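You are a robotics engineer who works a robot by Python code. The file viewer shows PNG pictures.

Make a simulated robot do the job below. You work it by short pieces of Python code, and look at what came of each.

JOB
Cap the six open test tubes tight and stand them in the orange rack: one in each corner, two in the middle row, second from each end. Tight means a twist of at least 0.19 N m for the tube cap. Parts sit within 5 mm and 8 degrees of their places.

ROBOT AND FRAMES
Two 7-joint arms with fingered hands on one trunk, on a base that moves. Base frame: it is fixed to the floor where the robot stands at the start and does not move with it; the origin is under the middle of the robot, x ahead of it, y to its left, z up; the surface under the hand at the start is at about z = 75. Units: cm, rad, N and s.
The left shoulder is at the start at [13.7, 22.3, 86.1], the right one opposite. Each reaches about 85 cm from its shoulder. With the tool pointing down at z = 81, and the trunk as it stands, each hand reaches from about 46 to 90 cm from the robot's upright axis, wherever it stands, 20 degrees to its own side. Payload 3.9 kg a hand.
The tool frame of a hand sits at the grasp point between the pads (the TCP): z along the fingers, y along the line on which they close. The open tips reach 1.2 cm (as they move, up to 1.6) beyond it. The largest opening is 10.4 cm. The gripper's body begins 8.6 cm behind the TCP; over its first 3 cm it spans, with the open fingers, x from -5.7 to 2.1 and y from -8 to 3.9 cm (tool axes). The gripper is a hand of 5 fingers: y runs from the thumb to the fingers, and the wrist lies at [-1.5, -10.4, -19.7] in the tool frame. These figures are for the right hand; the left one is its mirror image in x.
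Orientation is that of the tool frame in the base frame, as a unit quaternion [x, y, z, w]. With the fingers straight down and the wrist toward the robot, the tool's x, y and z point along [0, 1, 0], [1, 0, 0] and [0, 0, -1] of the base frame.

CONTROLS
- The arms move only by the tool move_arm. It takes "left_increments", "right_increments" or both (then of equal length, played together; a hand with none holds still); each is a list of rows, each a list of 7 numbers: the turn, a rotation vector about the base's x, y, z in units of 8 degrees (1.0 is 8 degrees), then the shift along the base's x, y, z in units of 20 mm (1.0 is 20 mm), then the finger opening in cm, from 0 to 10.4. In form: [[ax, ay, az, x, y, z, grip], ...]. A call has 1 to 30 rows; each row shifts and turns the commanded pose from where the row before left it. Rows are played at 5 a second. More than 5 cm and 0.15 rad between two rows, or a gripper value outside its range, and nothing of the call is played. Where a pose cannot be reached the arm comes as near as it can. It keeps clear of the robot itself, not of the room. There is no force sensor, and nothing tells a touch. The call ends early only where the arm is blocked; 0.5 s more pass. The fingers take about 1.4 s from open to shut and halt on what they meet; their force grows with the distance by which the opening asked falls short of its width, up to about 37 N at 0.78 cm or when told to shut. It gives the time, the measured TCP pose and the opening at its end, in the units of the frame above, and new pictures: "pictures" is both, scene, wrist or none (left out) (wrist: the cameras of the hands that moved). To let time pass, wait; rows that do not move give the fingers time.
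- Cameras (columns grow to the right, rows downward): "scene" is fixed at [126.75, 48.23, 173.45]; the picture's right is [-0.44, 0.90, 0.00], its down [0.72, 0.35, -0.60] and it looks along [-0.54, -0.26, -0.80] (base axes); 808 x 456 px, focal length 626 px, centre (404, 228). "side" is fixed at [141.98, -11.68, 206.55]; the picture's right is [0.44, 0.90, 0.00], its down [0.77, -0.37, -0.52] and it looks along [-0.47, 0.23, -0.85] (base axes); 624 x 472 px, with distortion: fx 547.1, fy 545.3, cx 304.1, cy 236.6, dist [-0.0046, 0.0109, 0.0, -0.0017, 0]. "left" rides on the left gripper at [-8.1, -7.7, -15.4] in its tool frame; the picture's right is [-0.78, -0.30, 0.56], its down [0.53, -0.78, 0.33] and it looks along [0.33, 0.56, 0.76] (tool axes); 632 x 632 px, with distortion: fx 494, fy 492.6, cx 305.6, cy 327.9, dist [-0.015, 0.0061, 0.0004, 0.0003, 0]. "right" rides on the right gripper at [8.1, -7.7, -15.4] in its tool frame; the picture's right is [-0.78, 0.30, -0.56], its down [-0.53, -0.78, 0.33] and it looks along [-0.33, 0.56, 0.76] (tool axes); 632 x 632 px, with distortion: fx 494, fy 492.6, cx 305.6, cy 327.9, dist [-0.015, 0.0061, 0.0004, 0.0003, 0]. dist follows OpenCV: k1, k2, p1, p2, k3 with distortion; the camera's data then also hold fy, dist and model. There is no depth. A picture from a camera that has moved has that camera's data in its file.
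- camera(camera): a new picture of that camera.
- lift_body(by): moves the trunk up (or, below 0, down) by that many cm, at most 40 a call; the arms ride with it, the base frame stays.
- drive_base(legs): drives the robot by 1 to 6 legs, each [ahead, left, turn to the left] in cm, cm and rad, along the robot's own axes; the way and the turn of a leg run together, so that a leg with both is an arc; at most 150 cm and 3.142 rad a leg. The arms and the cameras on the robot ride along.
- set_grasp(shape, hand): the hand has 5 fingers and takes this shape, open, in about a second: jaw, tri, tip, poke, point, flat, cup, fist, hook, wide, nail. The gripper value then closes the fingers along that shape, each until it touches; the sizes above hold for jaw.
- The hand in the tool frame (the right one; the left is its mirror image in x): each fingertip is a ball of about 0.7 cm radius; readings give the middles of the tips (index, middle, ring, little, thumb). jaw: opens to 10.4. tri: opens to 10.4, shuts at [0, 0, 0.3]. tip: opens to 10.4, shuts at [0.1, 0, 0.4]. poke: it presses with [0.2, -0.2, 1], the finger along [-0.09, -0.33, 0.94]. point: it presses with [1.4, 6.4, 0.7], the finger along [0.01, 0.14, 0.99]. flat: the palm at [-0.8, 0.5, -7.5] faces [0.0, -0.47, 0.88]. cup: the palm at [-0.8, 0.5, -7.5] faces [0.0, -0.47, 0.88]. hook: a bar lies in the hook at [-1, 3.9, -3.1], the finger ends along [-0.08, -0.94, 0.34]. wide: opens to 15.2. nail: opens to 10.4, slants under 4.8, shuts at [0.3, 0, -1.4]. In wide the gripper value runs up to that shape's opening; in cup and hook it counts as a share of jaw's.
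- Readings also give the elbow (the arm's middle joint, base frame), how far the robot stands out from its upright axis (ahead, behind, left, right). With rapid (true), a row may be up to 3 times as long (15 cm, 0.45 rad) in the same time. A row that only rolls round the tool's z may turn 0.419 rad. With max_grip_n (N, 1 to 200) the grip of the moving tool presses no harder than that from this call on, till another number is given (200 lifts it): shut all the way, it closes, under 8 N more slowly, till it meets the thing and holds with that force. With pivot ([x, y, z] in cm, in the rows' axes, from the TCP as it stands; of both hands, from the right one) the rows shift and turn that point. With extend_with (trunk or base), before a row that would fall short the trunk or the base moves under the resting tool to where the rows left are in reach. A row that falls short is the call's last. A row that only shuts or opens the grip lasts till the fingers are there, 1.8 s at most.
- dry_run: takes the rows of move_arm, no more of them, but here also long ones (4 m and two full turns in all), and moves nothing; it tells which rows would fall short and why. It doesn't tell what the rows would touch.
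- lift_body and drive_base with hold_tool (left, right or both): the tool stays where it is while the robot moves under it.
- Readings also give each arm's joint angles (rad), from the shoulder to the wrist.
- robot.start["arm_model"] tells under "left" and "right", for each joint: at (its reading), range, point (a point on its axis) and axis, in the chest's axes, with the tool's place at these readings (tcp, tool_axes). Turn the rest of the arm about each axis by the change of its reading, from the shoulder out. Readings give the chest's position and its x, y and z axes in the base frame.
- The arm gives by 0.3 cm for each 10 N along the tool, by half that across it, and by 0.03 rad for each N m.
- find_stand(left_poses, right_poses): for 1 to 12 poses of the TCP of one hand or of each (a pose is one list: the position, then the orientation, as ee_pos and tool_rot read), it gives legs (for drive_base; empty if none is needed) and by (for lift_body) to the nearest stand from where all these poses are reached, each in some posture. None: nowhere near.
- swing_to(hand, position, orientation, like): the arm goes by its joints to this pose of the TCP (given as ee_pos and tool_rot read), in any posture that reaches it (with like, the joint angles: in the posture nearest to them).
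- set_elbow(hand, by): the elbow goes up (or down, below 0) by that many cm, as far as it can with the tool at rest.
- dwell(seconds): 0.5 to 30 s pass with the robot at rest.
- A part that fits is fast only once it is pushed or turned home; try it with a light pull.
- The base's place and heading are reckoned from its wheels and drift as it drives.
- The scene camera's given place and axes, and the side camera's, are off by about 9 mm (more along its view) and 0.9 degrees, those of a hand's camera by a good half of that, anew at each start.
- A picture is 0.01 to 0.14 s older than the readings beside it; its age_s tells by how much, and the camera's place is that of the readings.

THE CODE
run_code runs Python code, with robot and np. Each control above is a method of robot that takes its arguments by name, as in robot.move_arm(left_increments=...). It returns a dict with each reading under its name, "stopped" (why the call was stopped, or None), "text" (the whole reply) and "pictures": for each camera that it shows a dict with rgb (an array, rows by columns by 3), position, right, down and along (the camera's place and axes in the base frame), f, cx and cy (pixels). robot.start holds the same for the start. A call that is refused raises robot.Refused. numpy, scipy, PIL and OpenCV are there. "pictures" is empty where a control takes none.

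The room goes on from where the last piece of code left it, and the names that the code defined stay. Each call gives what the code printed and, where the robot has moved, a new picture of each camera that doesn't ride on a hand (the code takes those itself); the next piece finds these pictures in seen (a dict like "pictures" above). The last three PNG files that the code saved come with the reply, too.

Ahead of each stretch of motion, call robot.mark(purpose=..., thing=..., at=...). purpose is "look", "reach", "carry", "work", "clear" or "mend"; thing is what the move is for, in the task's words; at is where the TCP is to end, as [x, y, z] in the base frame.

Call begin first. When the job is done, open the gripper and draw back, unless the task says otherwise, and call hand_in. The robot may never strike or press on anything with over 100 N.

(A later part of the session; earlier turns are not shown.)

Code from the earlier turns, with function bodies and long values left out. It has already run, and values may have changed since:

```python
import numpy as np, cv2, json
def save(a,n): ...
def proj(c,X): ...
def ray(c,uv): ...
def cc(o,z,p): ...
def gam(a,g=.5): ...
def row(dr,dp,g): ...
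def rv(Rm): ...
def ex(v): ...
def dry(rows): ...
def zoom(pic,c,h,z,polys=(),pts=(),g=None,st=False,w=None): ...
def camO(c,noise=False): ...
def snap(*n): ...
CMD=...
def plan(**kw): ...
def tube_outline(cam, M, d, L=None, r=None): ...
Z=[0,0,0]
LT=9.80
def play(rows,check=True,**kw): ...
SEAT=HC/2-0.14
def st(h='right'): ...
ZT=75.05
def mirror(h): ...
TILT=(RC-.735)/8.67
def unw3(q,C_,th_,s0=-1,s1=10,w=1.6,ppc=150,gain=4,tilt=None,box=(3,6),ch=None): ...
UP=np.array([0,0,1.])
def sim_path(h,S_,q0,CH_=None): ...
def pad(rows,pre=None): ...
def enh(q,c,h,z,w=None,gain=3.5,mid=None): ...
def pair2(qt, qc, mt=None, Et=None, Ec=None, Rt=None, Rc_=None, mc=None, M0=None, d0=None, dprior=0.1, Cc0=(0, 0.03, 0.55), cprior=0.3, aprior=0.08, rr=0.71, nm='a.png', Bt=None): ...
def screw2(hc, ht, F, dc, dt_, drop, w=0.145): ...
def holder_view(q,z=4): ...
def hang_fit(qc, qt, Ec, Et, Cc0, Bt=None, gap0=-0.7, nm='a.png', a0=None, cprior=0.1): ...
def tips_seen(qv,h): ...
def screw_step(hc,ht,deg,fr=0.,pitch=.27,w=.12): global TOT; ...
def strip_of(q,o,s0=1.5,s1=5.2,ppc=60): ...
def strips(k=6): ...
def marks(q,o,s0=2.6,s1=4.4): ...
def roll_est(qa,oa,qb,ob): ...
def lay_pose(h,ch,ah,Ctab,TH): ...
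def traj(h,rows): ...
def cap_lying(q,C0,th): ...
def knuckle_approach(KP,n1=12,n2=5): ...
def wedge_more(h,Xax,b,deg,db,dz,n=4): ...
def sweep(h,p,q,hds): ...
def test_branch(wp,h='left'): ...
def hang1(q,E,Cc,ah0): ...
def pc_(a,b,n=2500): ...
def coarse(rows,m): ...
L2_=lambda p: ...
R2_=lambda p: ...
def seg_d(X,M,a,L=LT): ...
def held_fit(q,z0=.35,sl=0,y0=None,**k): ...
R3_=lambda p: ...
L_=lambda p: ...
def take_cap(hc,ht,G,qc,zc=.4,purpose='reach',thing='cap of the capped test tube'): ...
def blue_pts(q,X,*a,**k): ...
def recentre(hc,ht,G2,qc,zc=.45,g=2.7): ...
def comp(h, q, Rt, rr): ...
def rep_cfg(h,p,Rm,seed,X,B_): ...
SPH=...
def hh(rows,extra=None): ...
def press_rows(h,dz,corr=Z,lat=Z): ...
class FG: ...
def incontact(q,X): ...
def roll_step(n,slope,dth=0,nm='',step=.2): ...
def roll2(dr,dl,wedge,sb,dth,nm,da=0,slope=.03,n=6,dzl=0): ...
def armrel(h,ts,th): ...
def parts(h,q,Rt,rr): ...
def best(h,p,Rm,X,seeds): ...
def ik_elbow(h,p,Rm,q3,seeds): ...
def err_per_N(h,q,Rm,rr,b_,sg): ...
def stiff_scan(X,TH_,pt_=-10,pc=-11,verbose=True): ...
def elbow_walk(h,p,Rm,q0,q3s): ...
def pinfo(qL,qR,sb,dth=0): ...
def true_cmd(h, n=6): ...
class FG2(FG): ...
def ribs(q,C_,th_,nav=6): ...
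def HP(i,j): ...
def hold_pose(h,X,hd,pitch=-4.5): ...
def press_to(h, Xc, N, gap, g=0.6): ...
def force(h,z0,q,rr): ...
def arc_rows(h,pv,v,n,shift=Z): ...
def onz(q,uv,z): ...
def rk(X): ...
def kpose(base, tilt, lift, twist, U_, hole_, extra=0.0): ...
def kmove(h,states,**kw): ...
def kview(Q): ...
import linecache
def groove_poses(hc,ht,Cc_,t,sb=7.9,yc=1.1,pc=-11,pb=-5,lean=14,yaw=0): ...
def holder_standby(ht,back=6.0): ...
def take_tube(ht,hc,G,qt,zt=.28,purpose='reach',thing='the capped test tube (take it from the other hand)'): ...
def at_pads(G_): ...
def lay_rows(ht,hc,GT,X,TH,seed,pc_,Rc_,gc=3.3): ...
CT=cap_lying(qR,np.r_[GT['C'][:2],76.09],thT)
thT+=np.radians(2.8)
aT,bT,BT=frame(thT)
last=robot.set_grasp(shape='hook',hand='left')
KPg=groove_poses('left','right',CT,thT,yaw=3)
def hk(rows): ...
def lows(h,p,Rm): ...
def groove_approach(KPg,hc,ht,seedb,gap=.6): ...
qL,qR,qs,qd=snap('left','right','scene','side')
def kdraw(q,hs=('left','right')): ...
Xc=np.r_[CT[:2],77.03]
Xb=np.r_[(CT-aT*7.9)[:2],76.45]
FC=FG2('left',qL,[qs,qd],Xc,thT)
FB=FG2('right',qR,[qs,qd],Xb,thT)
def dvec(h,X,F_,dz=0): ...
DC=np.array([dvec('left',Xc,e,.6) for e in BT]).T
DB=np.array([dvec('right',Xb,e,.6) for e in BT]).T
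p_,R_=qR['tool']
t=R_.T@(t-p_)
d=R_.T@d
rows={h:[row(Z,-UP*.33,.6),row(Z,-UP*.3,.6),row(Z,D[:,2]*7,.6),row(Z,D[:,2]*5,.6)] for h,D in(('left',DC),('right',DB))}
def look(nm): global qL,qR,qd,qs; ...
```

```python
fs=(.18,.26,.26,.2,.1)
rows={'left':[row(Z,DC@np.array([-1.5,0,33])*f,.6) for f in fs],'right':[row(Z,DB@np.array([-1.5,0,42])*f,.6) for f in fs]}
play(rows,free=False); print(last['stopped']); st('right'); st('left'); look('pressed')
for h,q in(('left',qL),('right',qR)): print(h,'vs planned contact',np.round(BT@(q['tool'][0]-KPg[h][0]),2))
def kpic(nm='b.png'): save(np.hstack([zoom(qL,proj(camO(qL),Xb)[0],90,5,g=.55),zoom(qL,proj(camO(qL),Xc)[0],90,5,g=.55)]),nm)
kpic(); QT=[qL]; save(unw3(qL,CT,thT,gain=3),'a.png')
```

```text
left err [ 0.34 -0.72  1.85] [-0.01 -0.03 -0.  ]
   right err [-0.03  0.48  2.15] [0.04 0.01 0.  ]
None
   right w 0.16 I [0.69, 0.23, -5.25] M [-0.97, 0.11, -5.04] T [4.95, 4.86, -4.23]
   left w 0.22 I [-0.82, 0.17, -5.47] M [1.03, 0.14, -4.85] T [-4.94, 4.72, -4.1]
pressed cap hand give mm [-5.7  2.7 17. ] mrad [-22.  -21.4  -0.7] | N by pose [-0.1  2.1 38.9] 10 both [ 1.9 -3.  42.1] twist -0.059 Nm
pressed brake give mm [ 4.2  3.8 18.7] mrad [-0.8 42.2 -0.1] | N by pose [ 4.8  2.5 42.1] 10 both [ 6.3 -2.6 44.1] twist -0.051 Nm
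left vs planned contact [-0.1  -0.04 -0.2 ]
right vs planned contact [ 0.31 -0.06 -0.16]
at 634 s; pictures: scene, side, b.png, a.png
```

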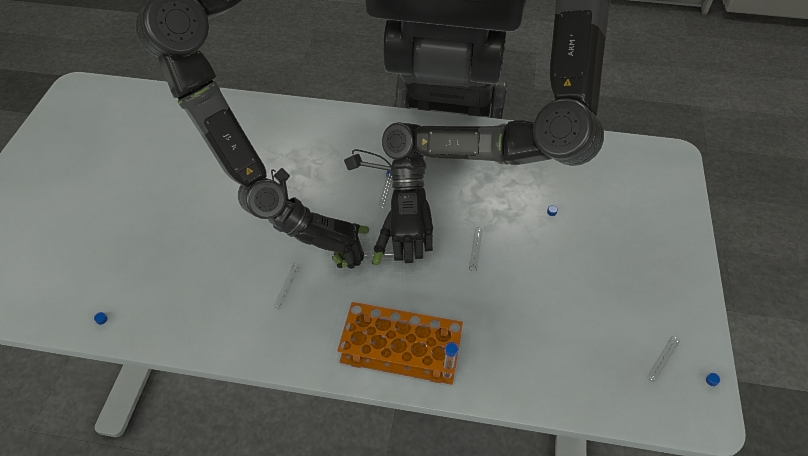

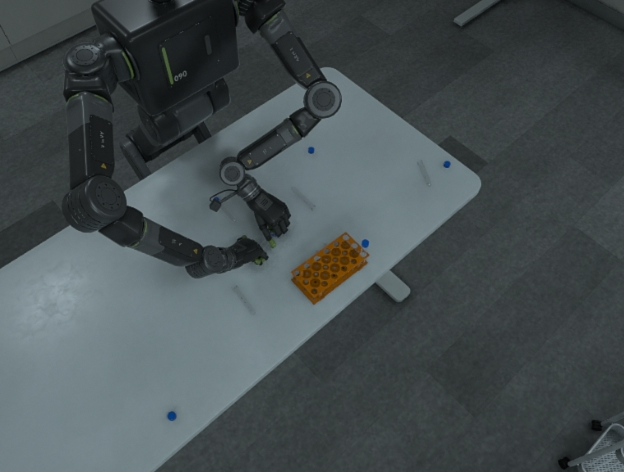

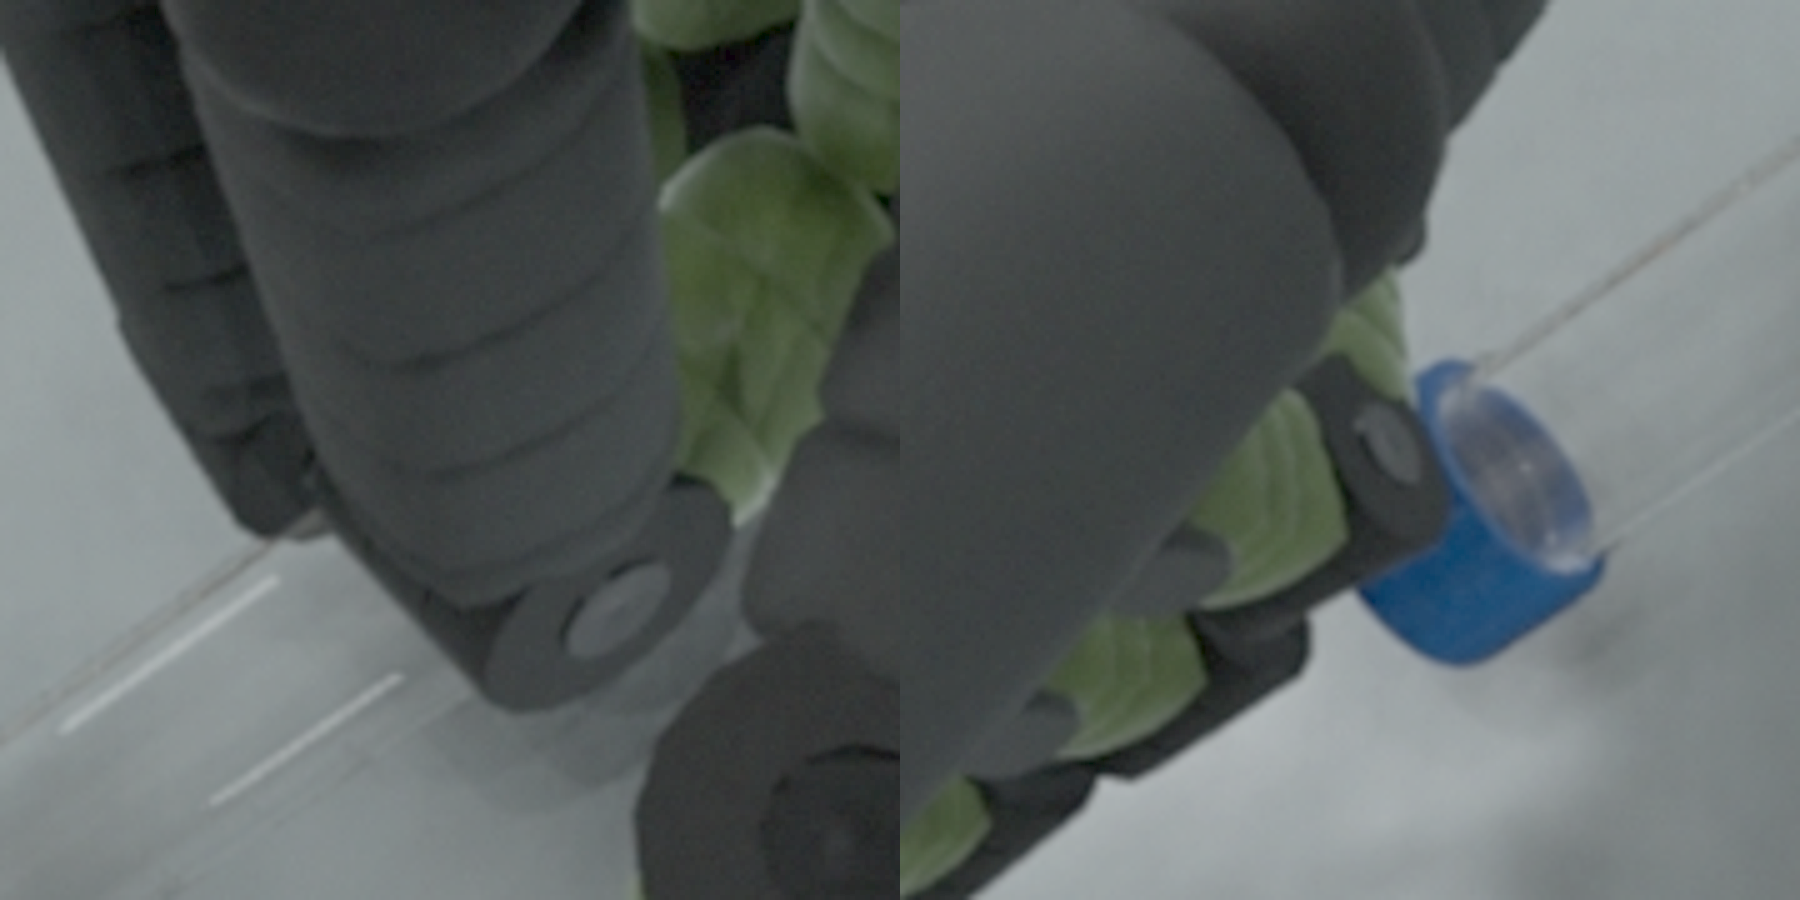

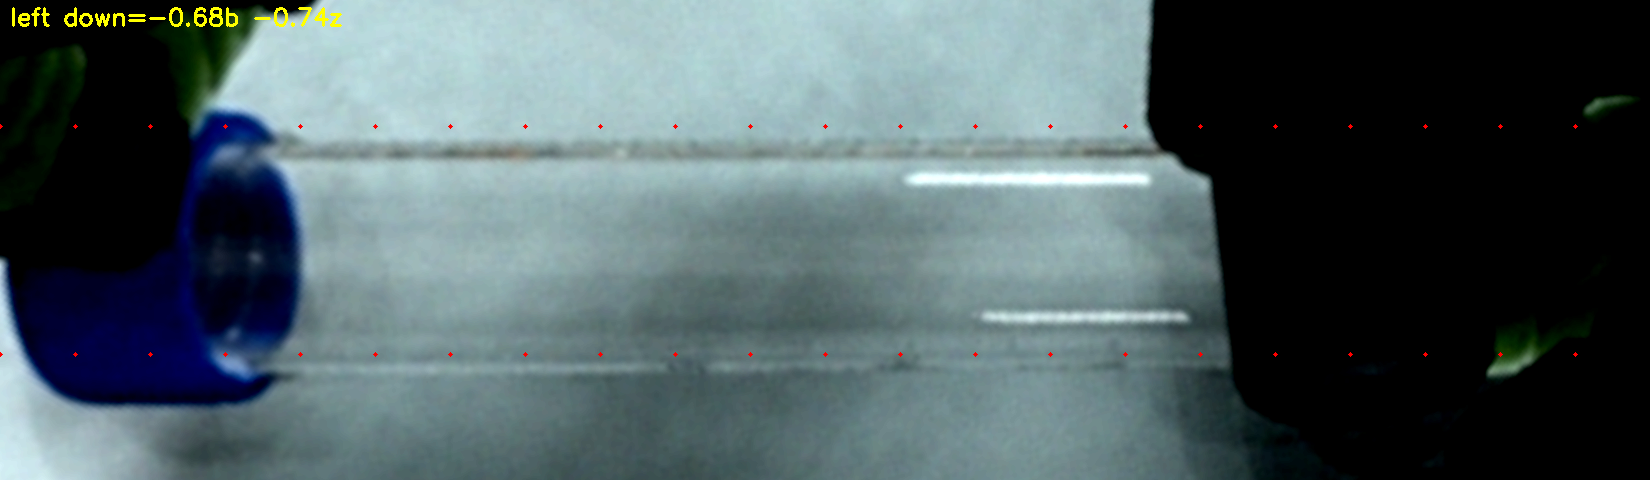

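```python
FC0,FB0=FC,FB
FC=FG2('left',qL,[qs,qd],Xc,thT); FB=FG2('right',qR,[qs,qd],Xb,thT)
robot.mark(purpose='work',thing='tube cap (roll it tight on the table while the groove brakes the tube)',at=[float(v) for v in CMD['left'][0]-bT*1.6])
dR=DB@np.array([0,-12,4.]); dL=DC@np.array([0,11,3.])-bT*.5; print(BT@dR,BT@dL)
rows={'left':[row(Z,dL*f,.6) for f in(.15,.22,.24,.22,.17)],'right':[row(Z,dR*f,.6) for f in(.2,.3,.25,.15,.1)]}
play(rows,free=False); print(last['stopped']); st('right'); look('roll 1')
for h,q in(('left',qL),('right',qR)): print(h,'vs planned contact',np.round(BT@(q['tool'][0]-KPg[h][0]),2))
kpic(); QT.append(qL); save(np.vstack([unw3(q,CT,thT,gain=3) for q in QT]),'a.png')
```

```text
[-0.03  0.44 -0.12] [-0.12 -0.98 -0.17]
   left err [ 0.76 -0.54  2.03] [-0.01 -0.04  0.  ]
   right err [-0.4   0.3   2.32] [0.05 0.02 0.01]
None
   right w 0.29 I [0.86, 0.13, -5.2] M [-0.99, 0.12, -4.92] T [4.95, 4.86, -4.23]
roll 1 cap hand give mm [0.2 3.9 2.8] mrad [-5.5 -5.1  2.8] | N by pose [0.8 7.1 7.6] 10 both [0.5 9.  5.8] twist 0.174 Nm
roll 1 brake give mm [ 0.8 -4.   1.9] mrad [-1.6 11.7  6.9] | N by pose [-0.5 -9.4  7.5] 10 both [ -0.8 -13.2   7.1] twist -0.255 Nm
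left vs planned contact [-0.21 -0.61 -0.13]
right vs planned contact [ 0.35 -0.09 -0.16]
at 636 s; pictures: scene, side, b.png, a.png
```

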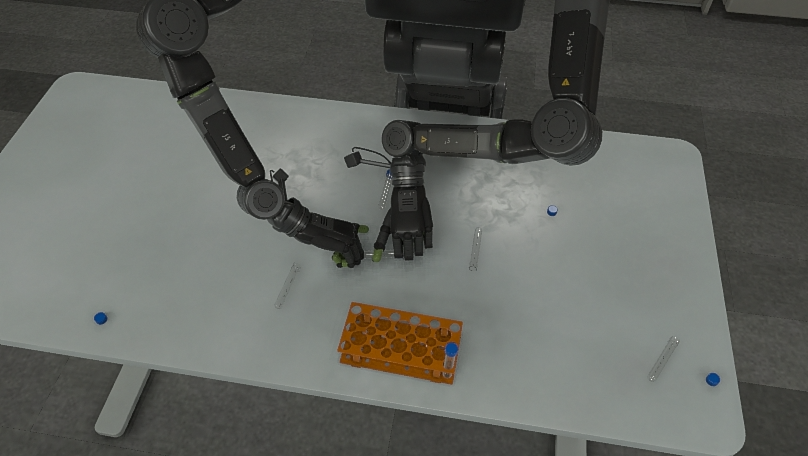

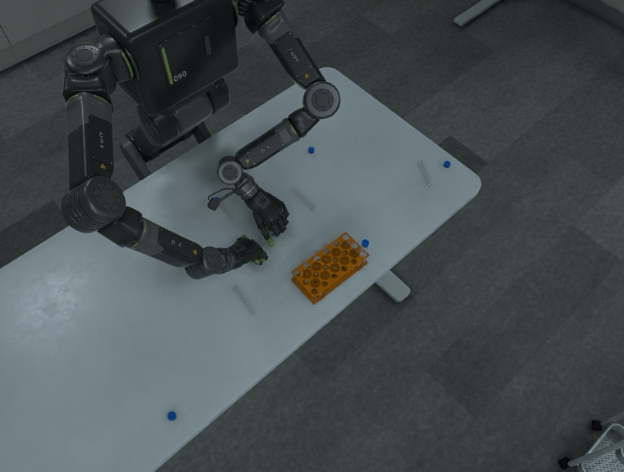

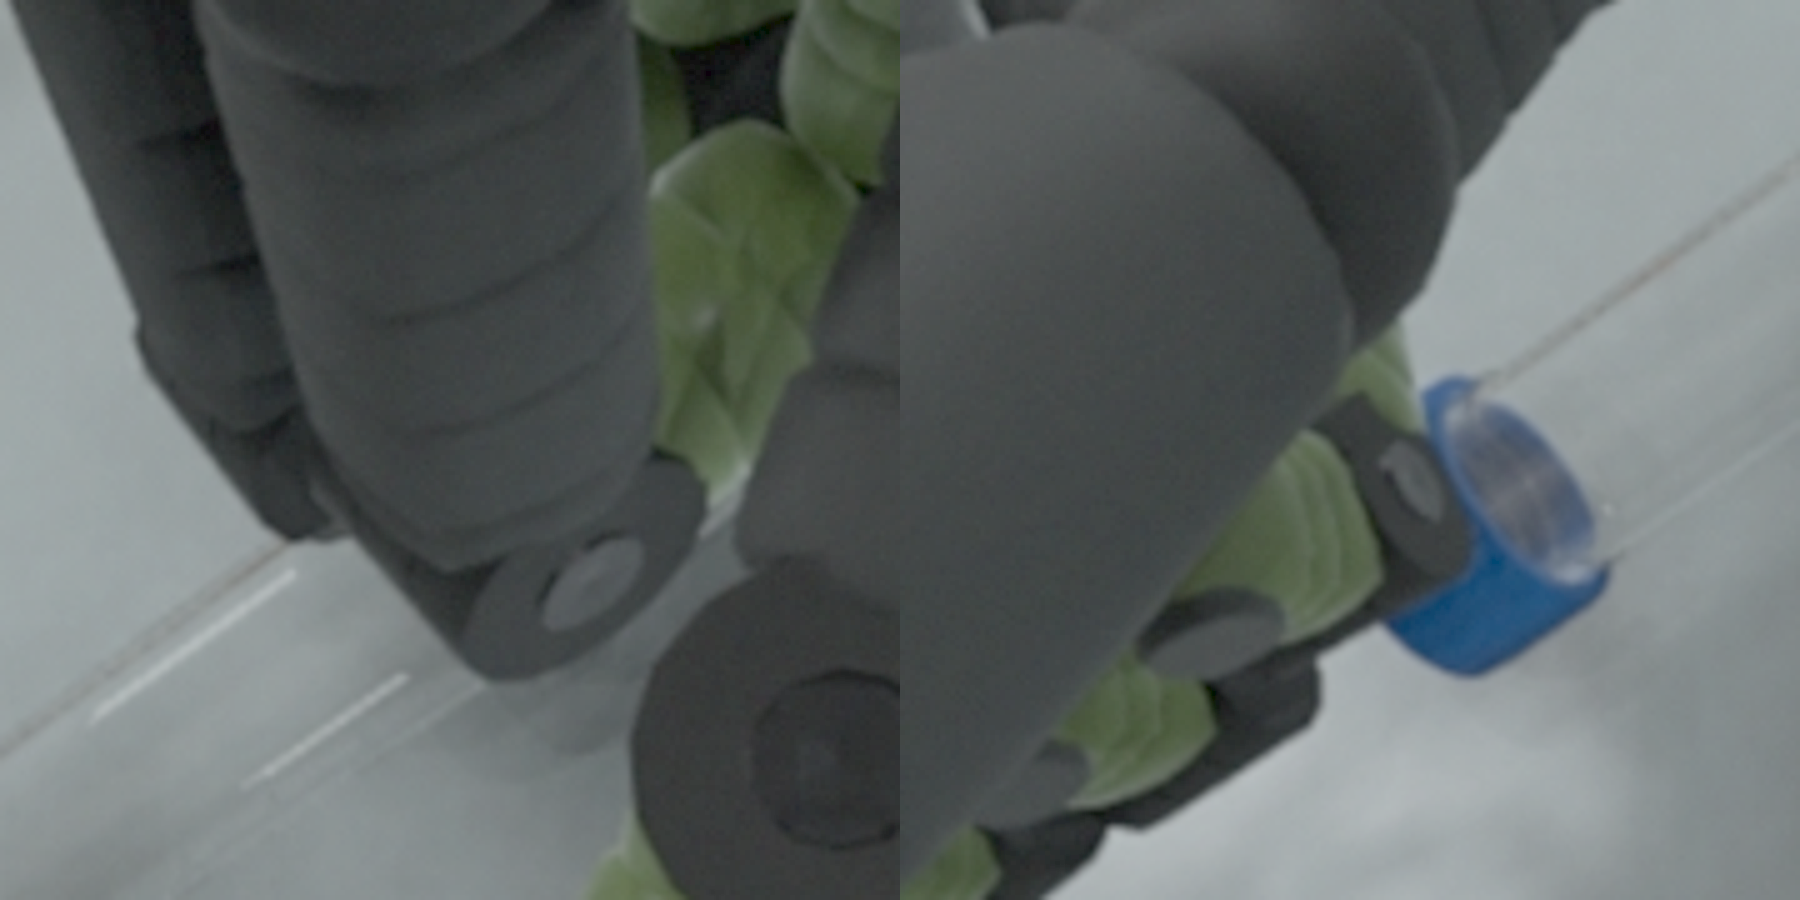

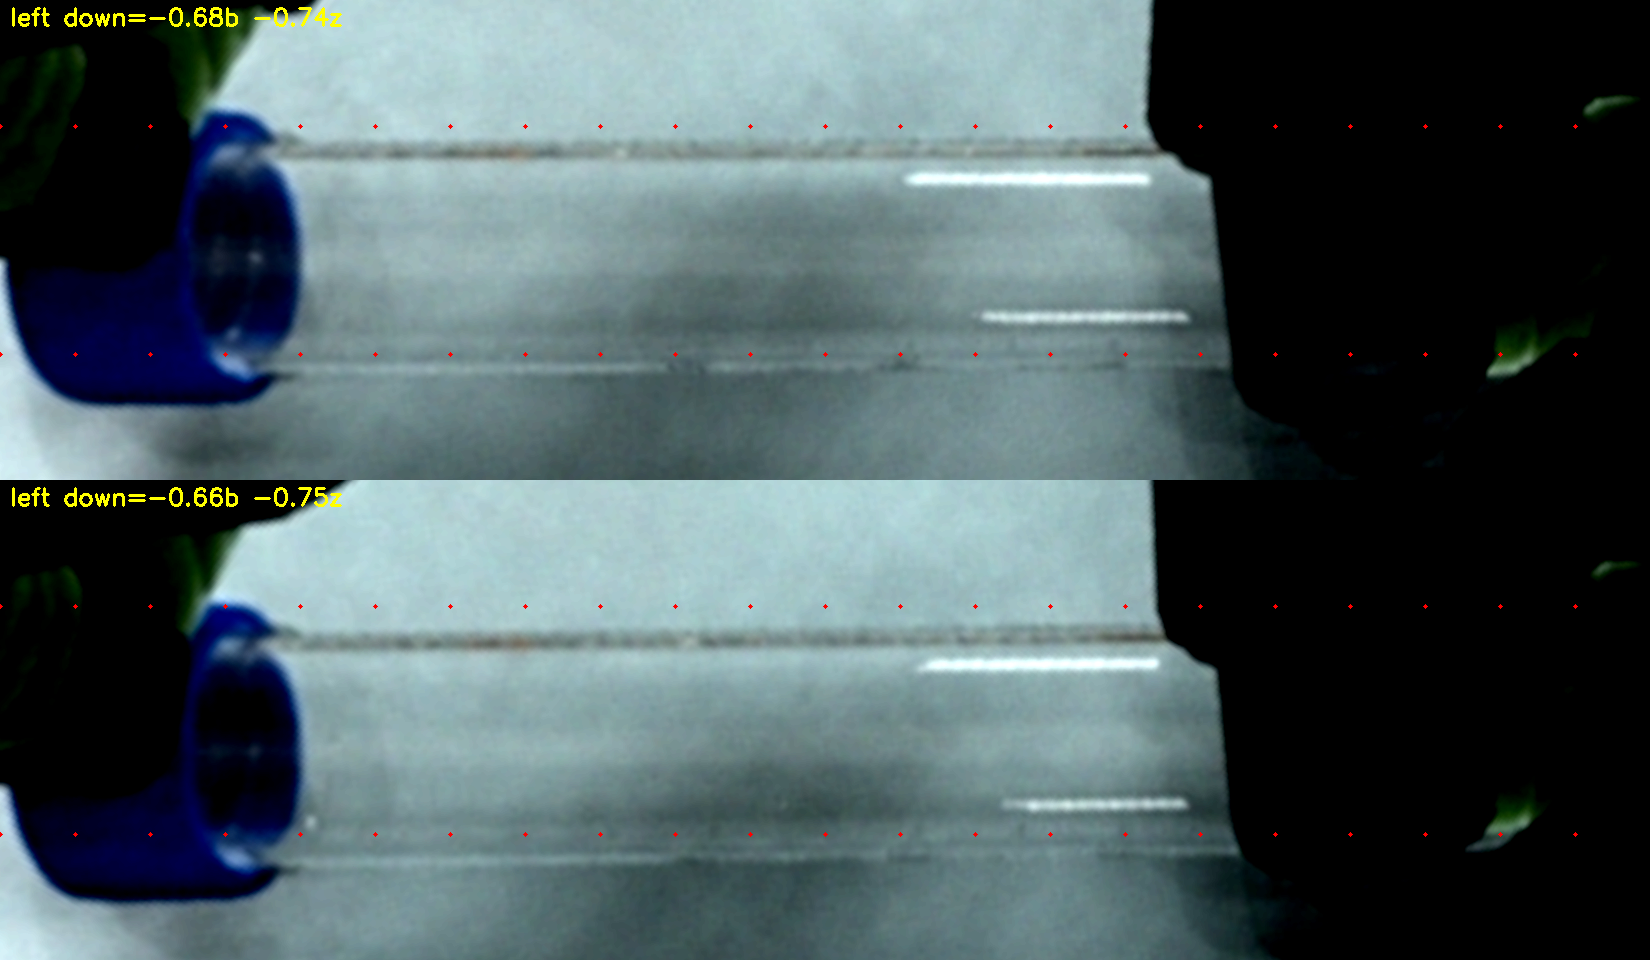

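```python
dR=bT*.3+UP*.03; dL=-bT*.8+aT*.0-UP*.03
rows={'left':[row(Z,dL*f,.6) for f in(.22,.28,.28,.22)],'right':[row(Z,dR*f,.6) for f in(.25,.25,.25,.25)]}
play(rows,free=False); print(last['stopped']); st('right'); look('roll 2')
for h,q in(('left',qL),('right',qR)): print(h,'vs planned contact',np.round(BT@(q['tool'][0]-KPg[h][0]),2))
kpic(); QT.append(qL); save(np.vstack([unw3(q,CT,thT,gain=4) for q in QT]),'a.png')
```

```text
left err [1.95 0.26 2.18] [-0.01 -0.04  0.01]
   right err [-0.42  0.34  2.39] [0.07 0.02 0.01]
STOPPED stopped in row 2 (right hand): the arm was blocked; the commanded pose is now the measured one
stopped in row 2 (right hand): the arm was blocked; the commanded pose is now the measured one
   right w 0.3 I [0.77, 0.16, -5.1] M [-1.09, 0.09, -4.8] T [4.95, 4.86, -4.23]
roll 2 cap hand give mm [  6.9  -3.9 -15.7] mrad [19.6 19.9  0.3] | N by pose [  3.9  -6.8 -34.7] 10 both [  7.7  -9.1 -35.8] twist -0.176 Nm
roll 2 brake give mm [ -3.5  -4.3 -19.1] mrad [  4.4 -44.6  -0.1] | N by pose [ -2.3  -0.7 -45.3] 10 both [-14.   -1.2 -46. ] twist -0.024 Nm
left vs planned contact [-0.13 -0.13  0.  ]
right vs planned contact [ 0.44  0.16 -0.02]
at 637 s; pictures: scene, side, b.png, a.png
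```

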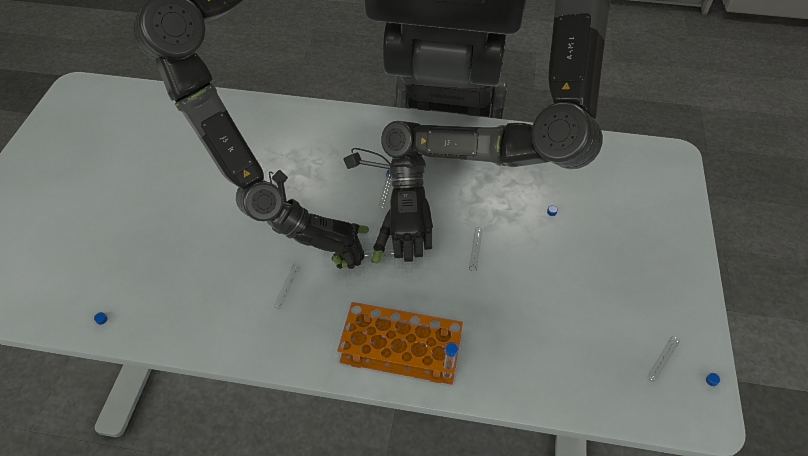

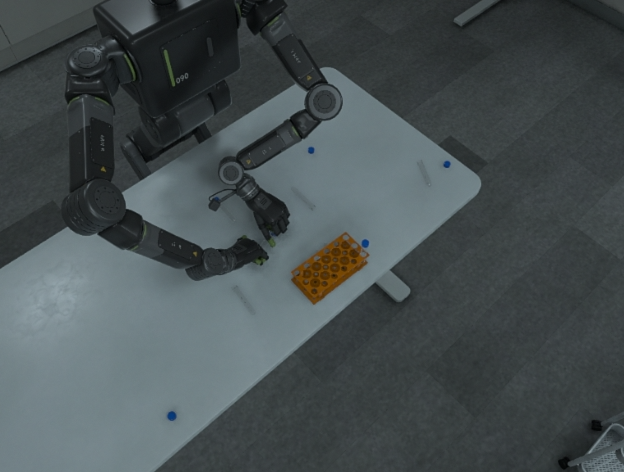

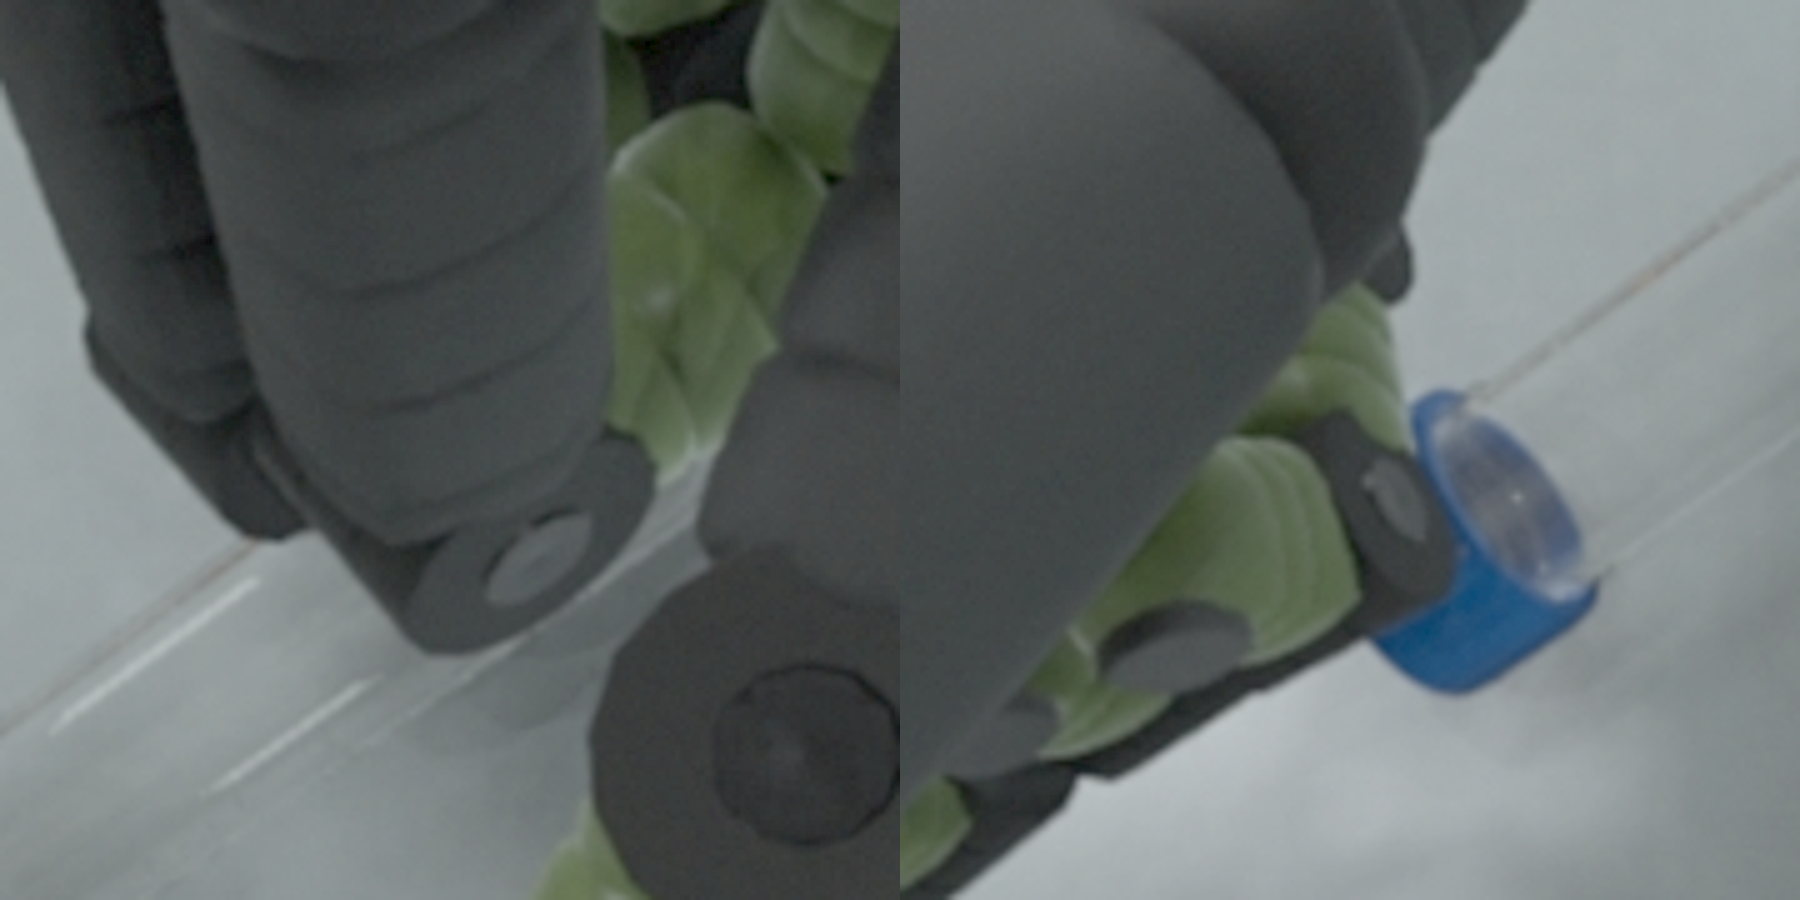

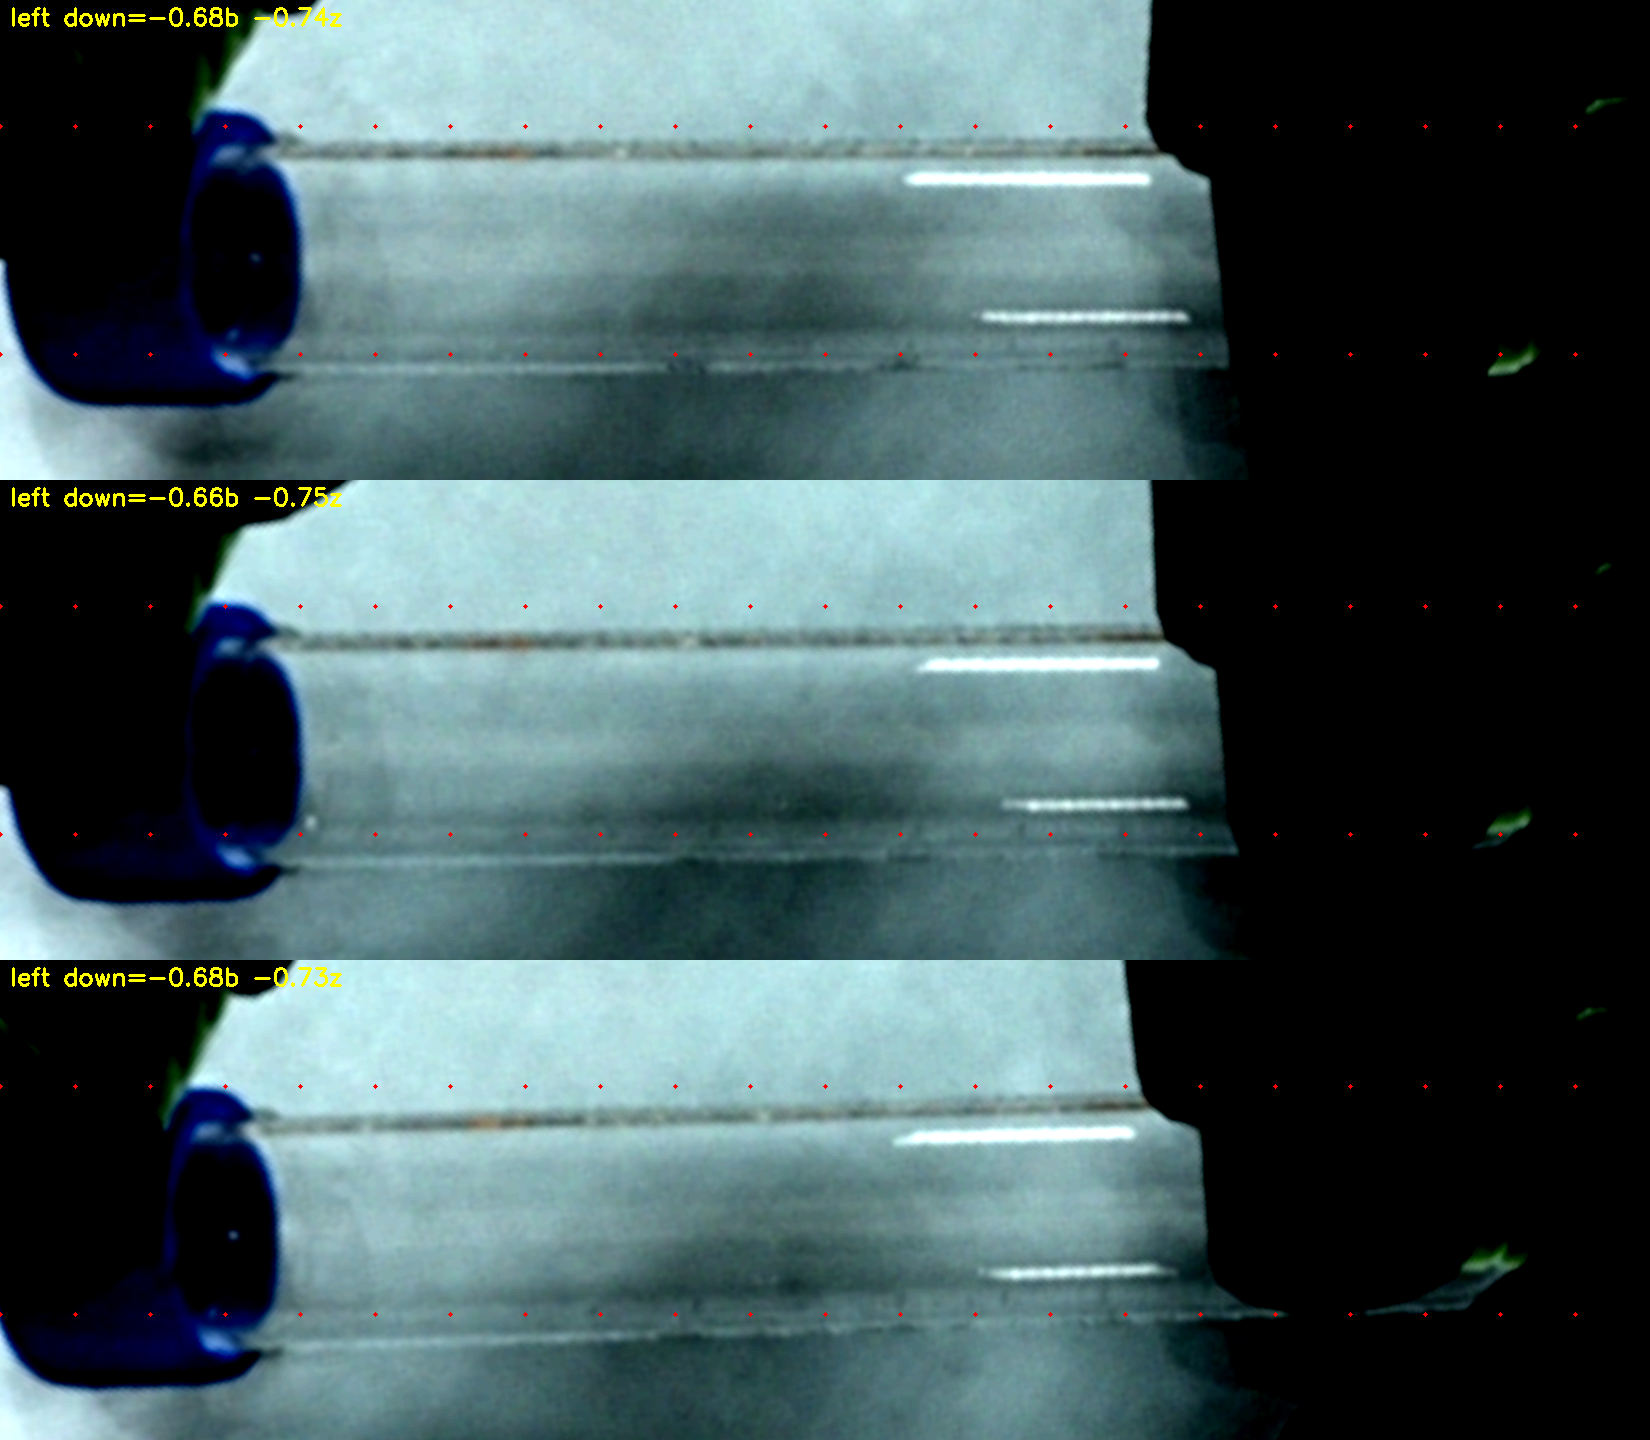

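```python
def recover():
    for h,q in(('left',qL),('right',qR)):
        p,Rm,P=true_cmd(h); T=np.array(last[h+'_fingertips']); Rm=q['tool'][1]; CMD[h]=((P-T@Rm.T).mean(0),Rm); print(h,np.round(CMD[h][0],2),np.round(q['tool'][0]-CMD[h][0],2))
recover()
Xc=Xc-bT*.15+aT*.1; Xb=Xb+bT*.1
rows={}; fs=(.15,.24,.26,.22,.13)
for h,X,D,N in(('left',Xc,DC,47),('right',Xb,DB,50)):
    p,Rm=CMD[h]; Rn=KPg[h][1]; pn=X+Rn@Rm.T@(p-X); e=qL['tool'][0]-p if h=='left' else qR['tool'][0]-p
    print(h,np.round(np.degrees(rv(Rn@Rm.T)),1),np.round(BT@(pn-KPg[h][0]),2))
    pn[2]=KPg[h][0][2]-.02
    rows[h]=[row(rv(Rn@Rm.T)*f,(pn-p+D@np.array([-2 if h=='right' else -1,0,N]))*f,.6) for f in fs]
robot.mark(purpose='work',thing='tube cap (press the tube and the cap onto the table)',at=[float(v) for v in KPg['right'][0]])
play(rows,free=False); print(last['stopped']); qL,qR,qs,qd=snap('left','right','scene','side')
FC=FG2('left',qL,[qs,qd],Xc,thT); FB=FG2('right',qR,[qs,qd],Xb,thT); QT=[qL]; QS=[(qL,qR,qs,qd,dict(CMD))]
for h,q in(('left',qL),('right',qR)): print(h,'vs planned contact',np.round(BT@(q['tool'][0]-KPg[h][0]),2))
kpic()
```

```text
left [65.5  18.32 73.74] [0.06 0.04 0.3 ]
right [72.15  8.96 73.29] [-0.02  0.04  0.33]
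left [ 0.7  2.1 -0.4] [-0.05 -0.28 -0.26]
right [-3.9 -1.3 -0.7] [ 0.17  0.1  -0.17]
   left err [ 0.2  -0.57  1.92] [-0.01 -0.03 -0.  ]
   right err [0.02 0.3  2.02] [ 0.02  0.01 -0.01]
None
left vs planned contact [ 0.07 -0.49 -0.14]
right vs planned contact [ 0.38  0.02 -0.16]
at 639 s; pictures: scene, side, b.png
```

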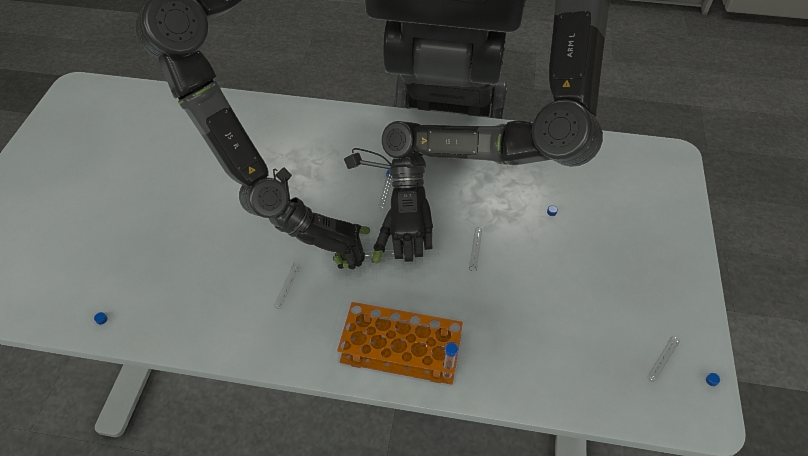

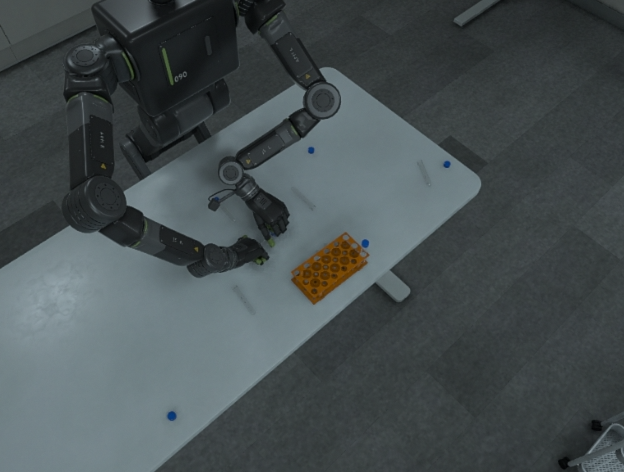

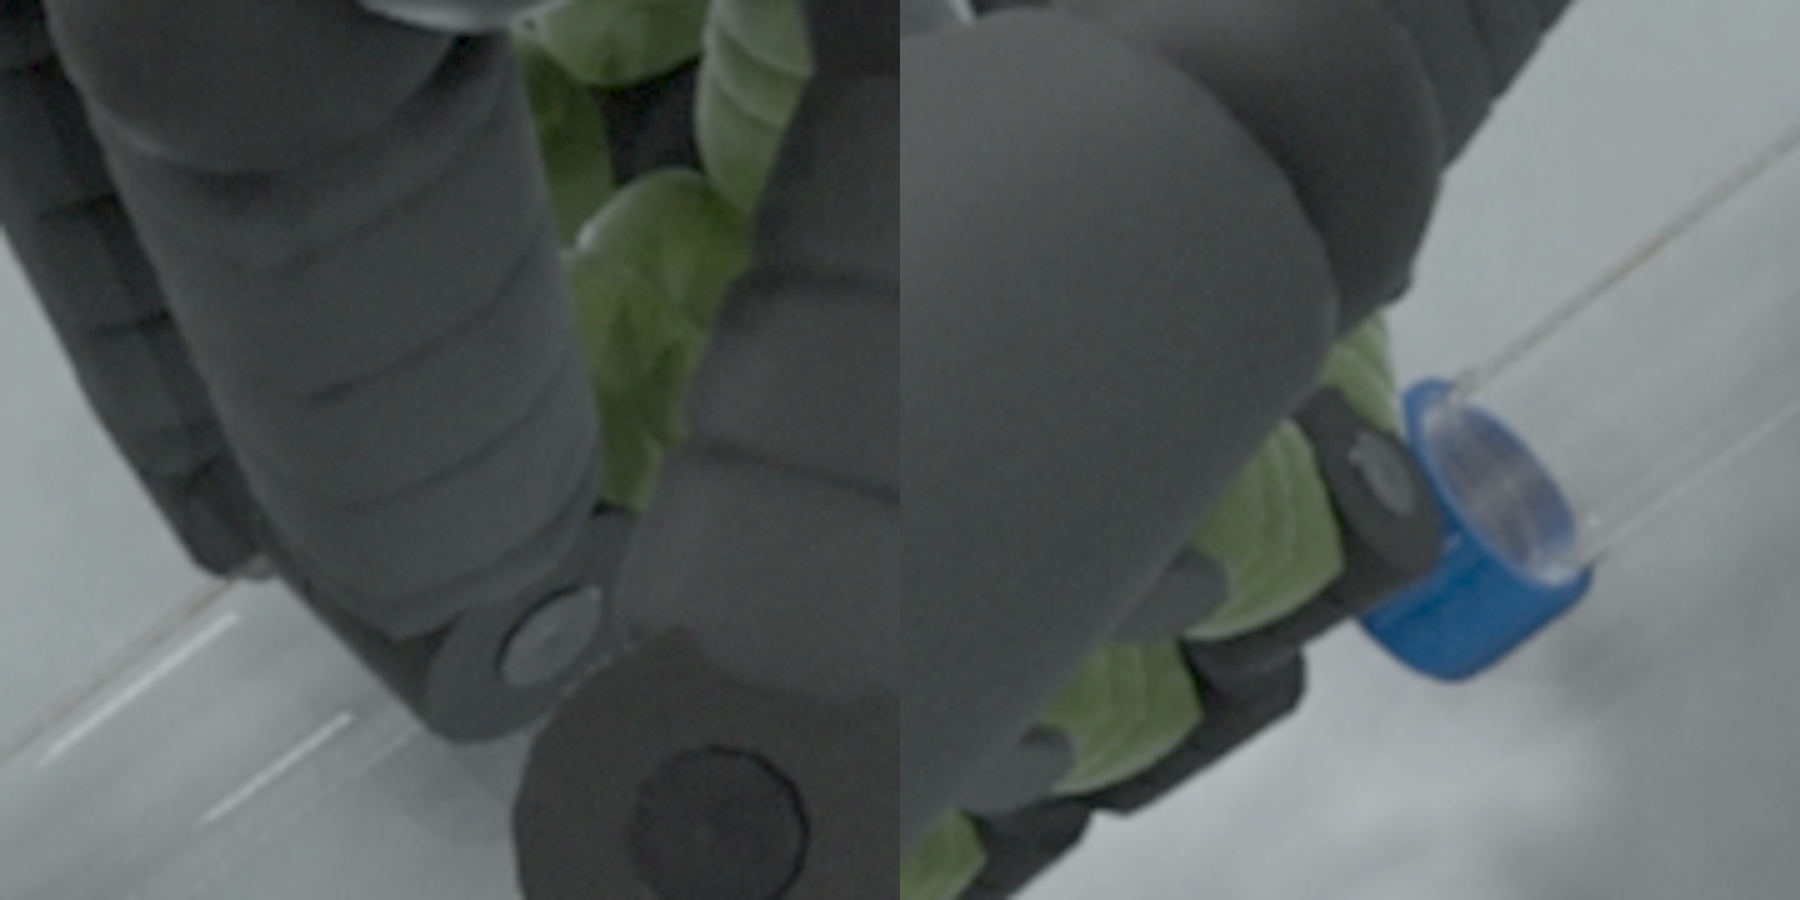

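```python
robot.mark(purpose='work',thing='tube cap (roll it tight on the table while the groove brakes the tube)',at=[float(v) for v in CMD['left'][0]-bT*1.6])
dR=DB@np.array([0,-13,0.])+bT*.3; dL=DC@np.array([0,11,2.])-bT*1.1
fs=(.1,.16,.18,.18,.17,.13,.08)
rows={'left':[row(Z,dL*f,.6) for f in fs],'right':[row(Z,dR*f,.6) for f in(.16,.24,.2,.12,.1,.1,.08)]}
play(rows,free=False); print(last['stopped']); st('right'); st('left'); look('roll')
for h,q in(('left',qL),('right',qR)): print(h,'vs planned contact',np.round(BT@(q['tool'][0]-KPg[h][0]),2))
kpic(); QT.append(qL); QS.append((qL,qR,qs,qd,dict(CMD))); save(np.vstack([unw3(q,CT,thT,gain=4) for q in QT]),'a.png')
```

```text
left err [ 0.5  -0.34  2.03] [-0.   -0.03  0.  ]
   right err [-0.7  -0.02  2.01] [0.03 0.01 0.  ]
None
   right w 0.23 I [0.83, 0.1, -5.16] M [-1.0, 0.02, -5.01] T [4.95, 4.86, -4.23]
   left w 0.29 I [-0.63, 0.11, -5.09] M [1.03, 0.14, -4.85] T [-4.94, 4.72, -4.1]
roll cap hand give mm [1.  3.6 0.9] mrad [-3.   0.1  3. ] | N by pose [0.5 7.2 2.7] 10 both [1.8 6.1 3.3] twist 0.118 Nm
roll brake give mm [ 0.8 -7.4 -0.4] mrad [-1.1  4.1 14.6] | N by pose [  0.3 -16.3   1.9] 10 both [  0.2 -20.1   2.1] twist -0.387 Nm
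left vs planned contact [ 0.02 -1.71 -0.22]
right vs planned contact [ 0.47  0.03 -0.13]
at 641 s; pictures: scene, side, b.png, a.png
```

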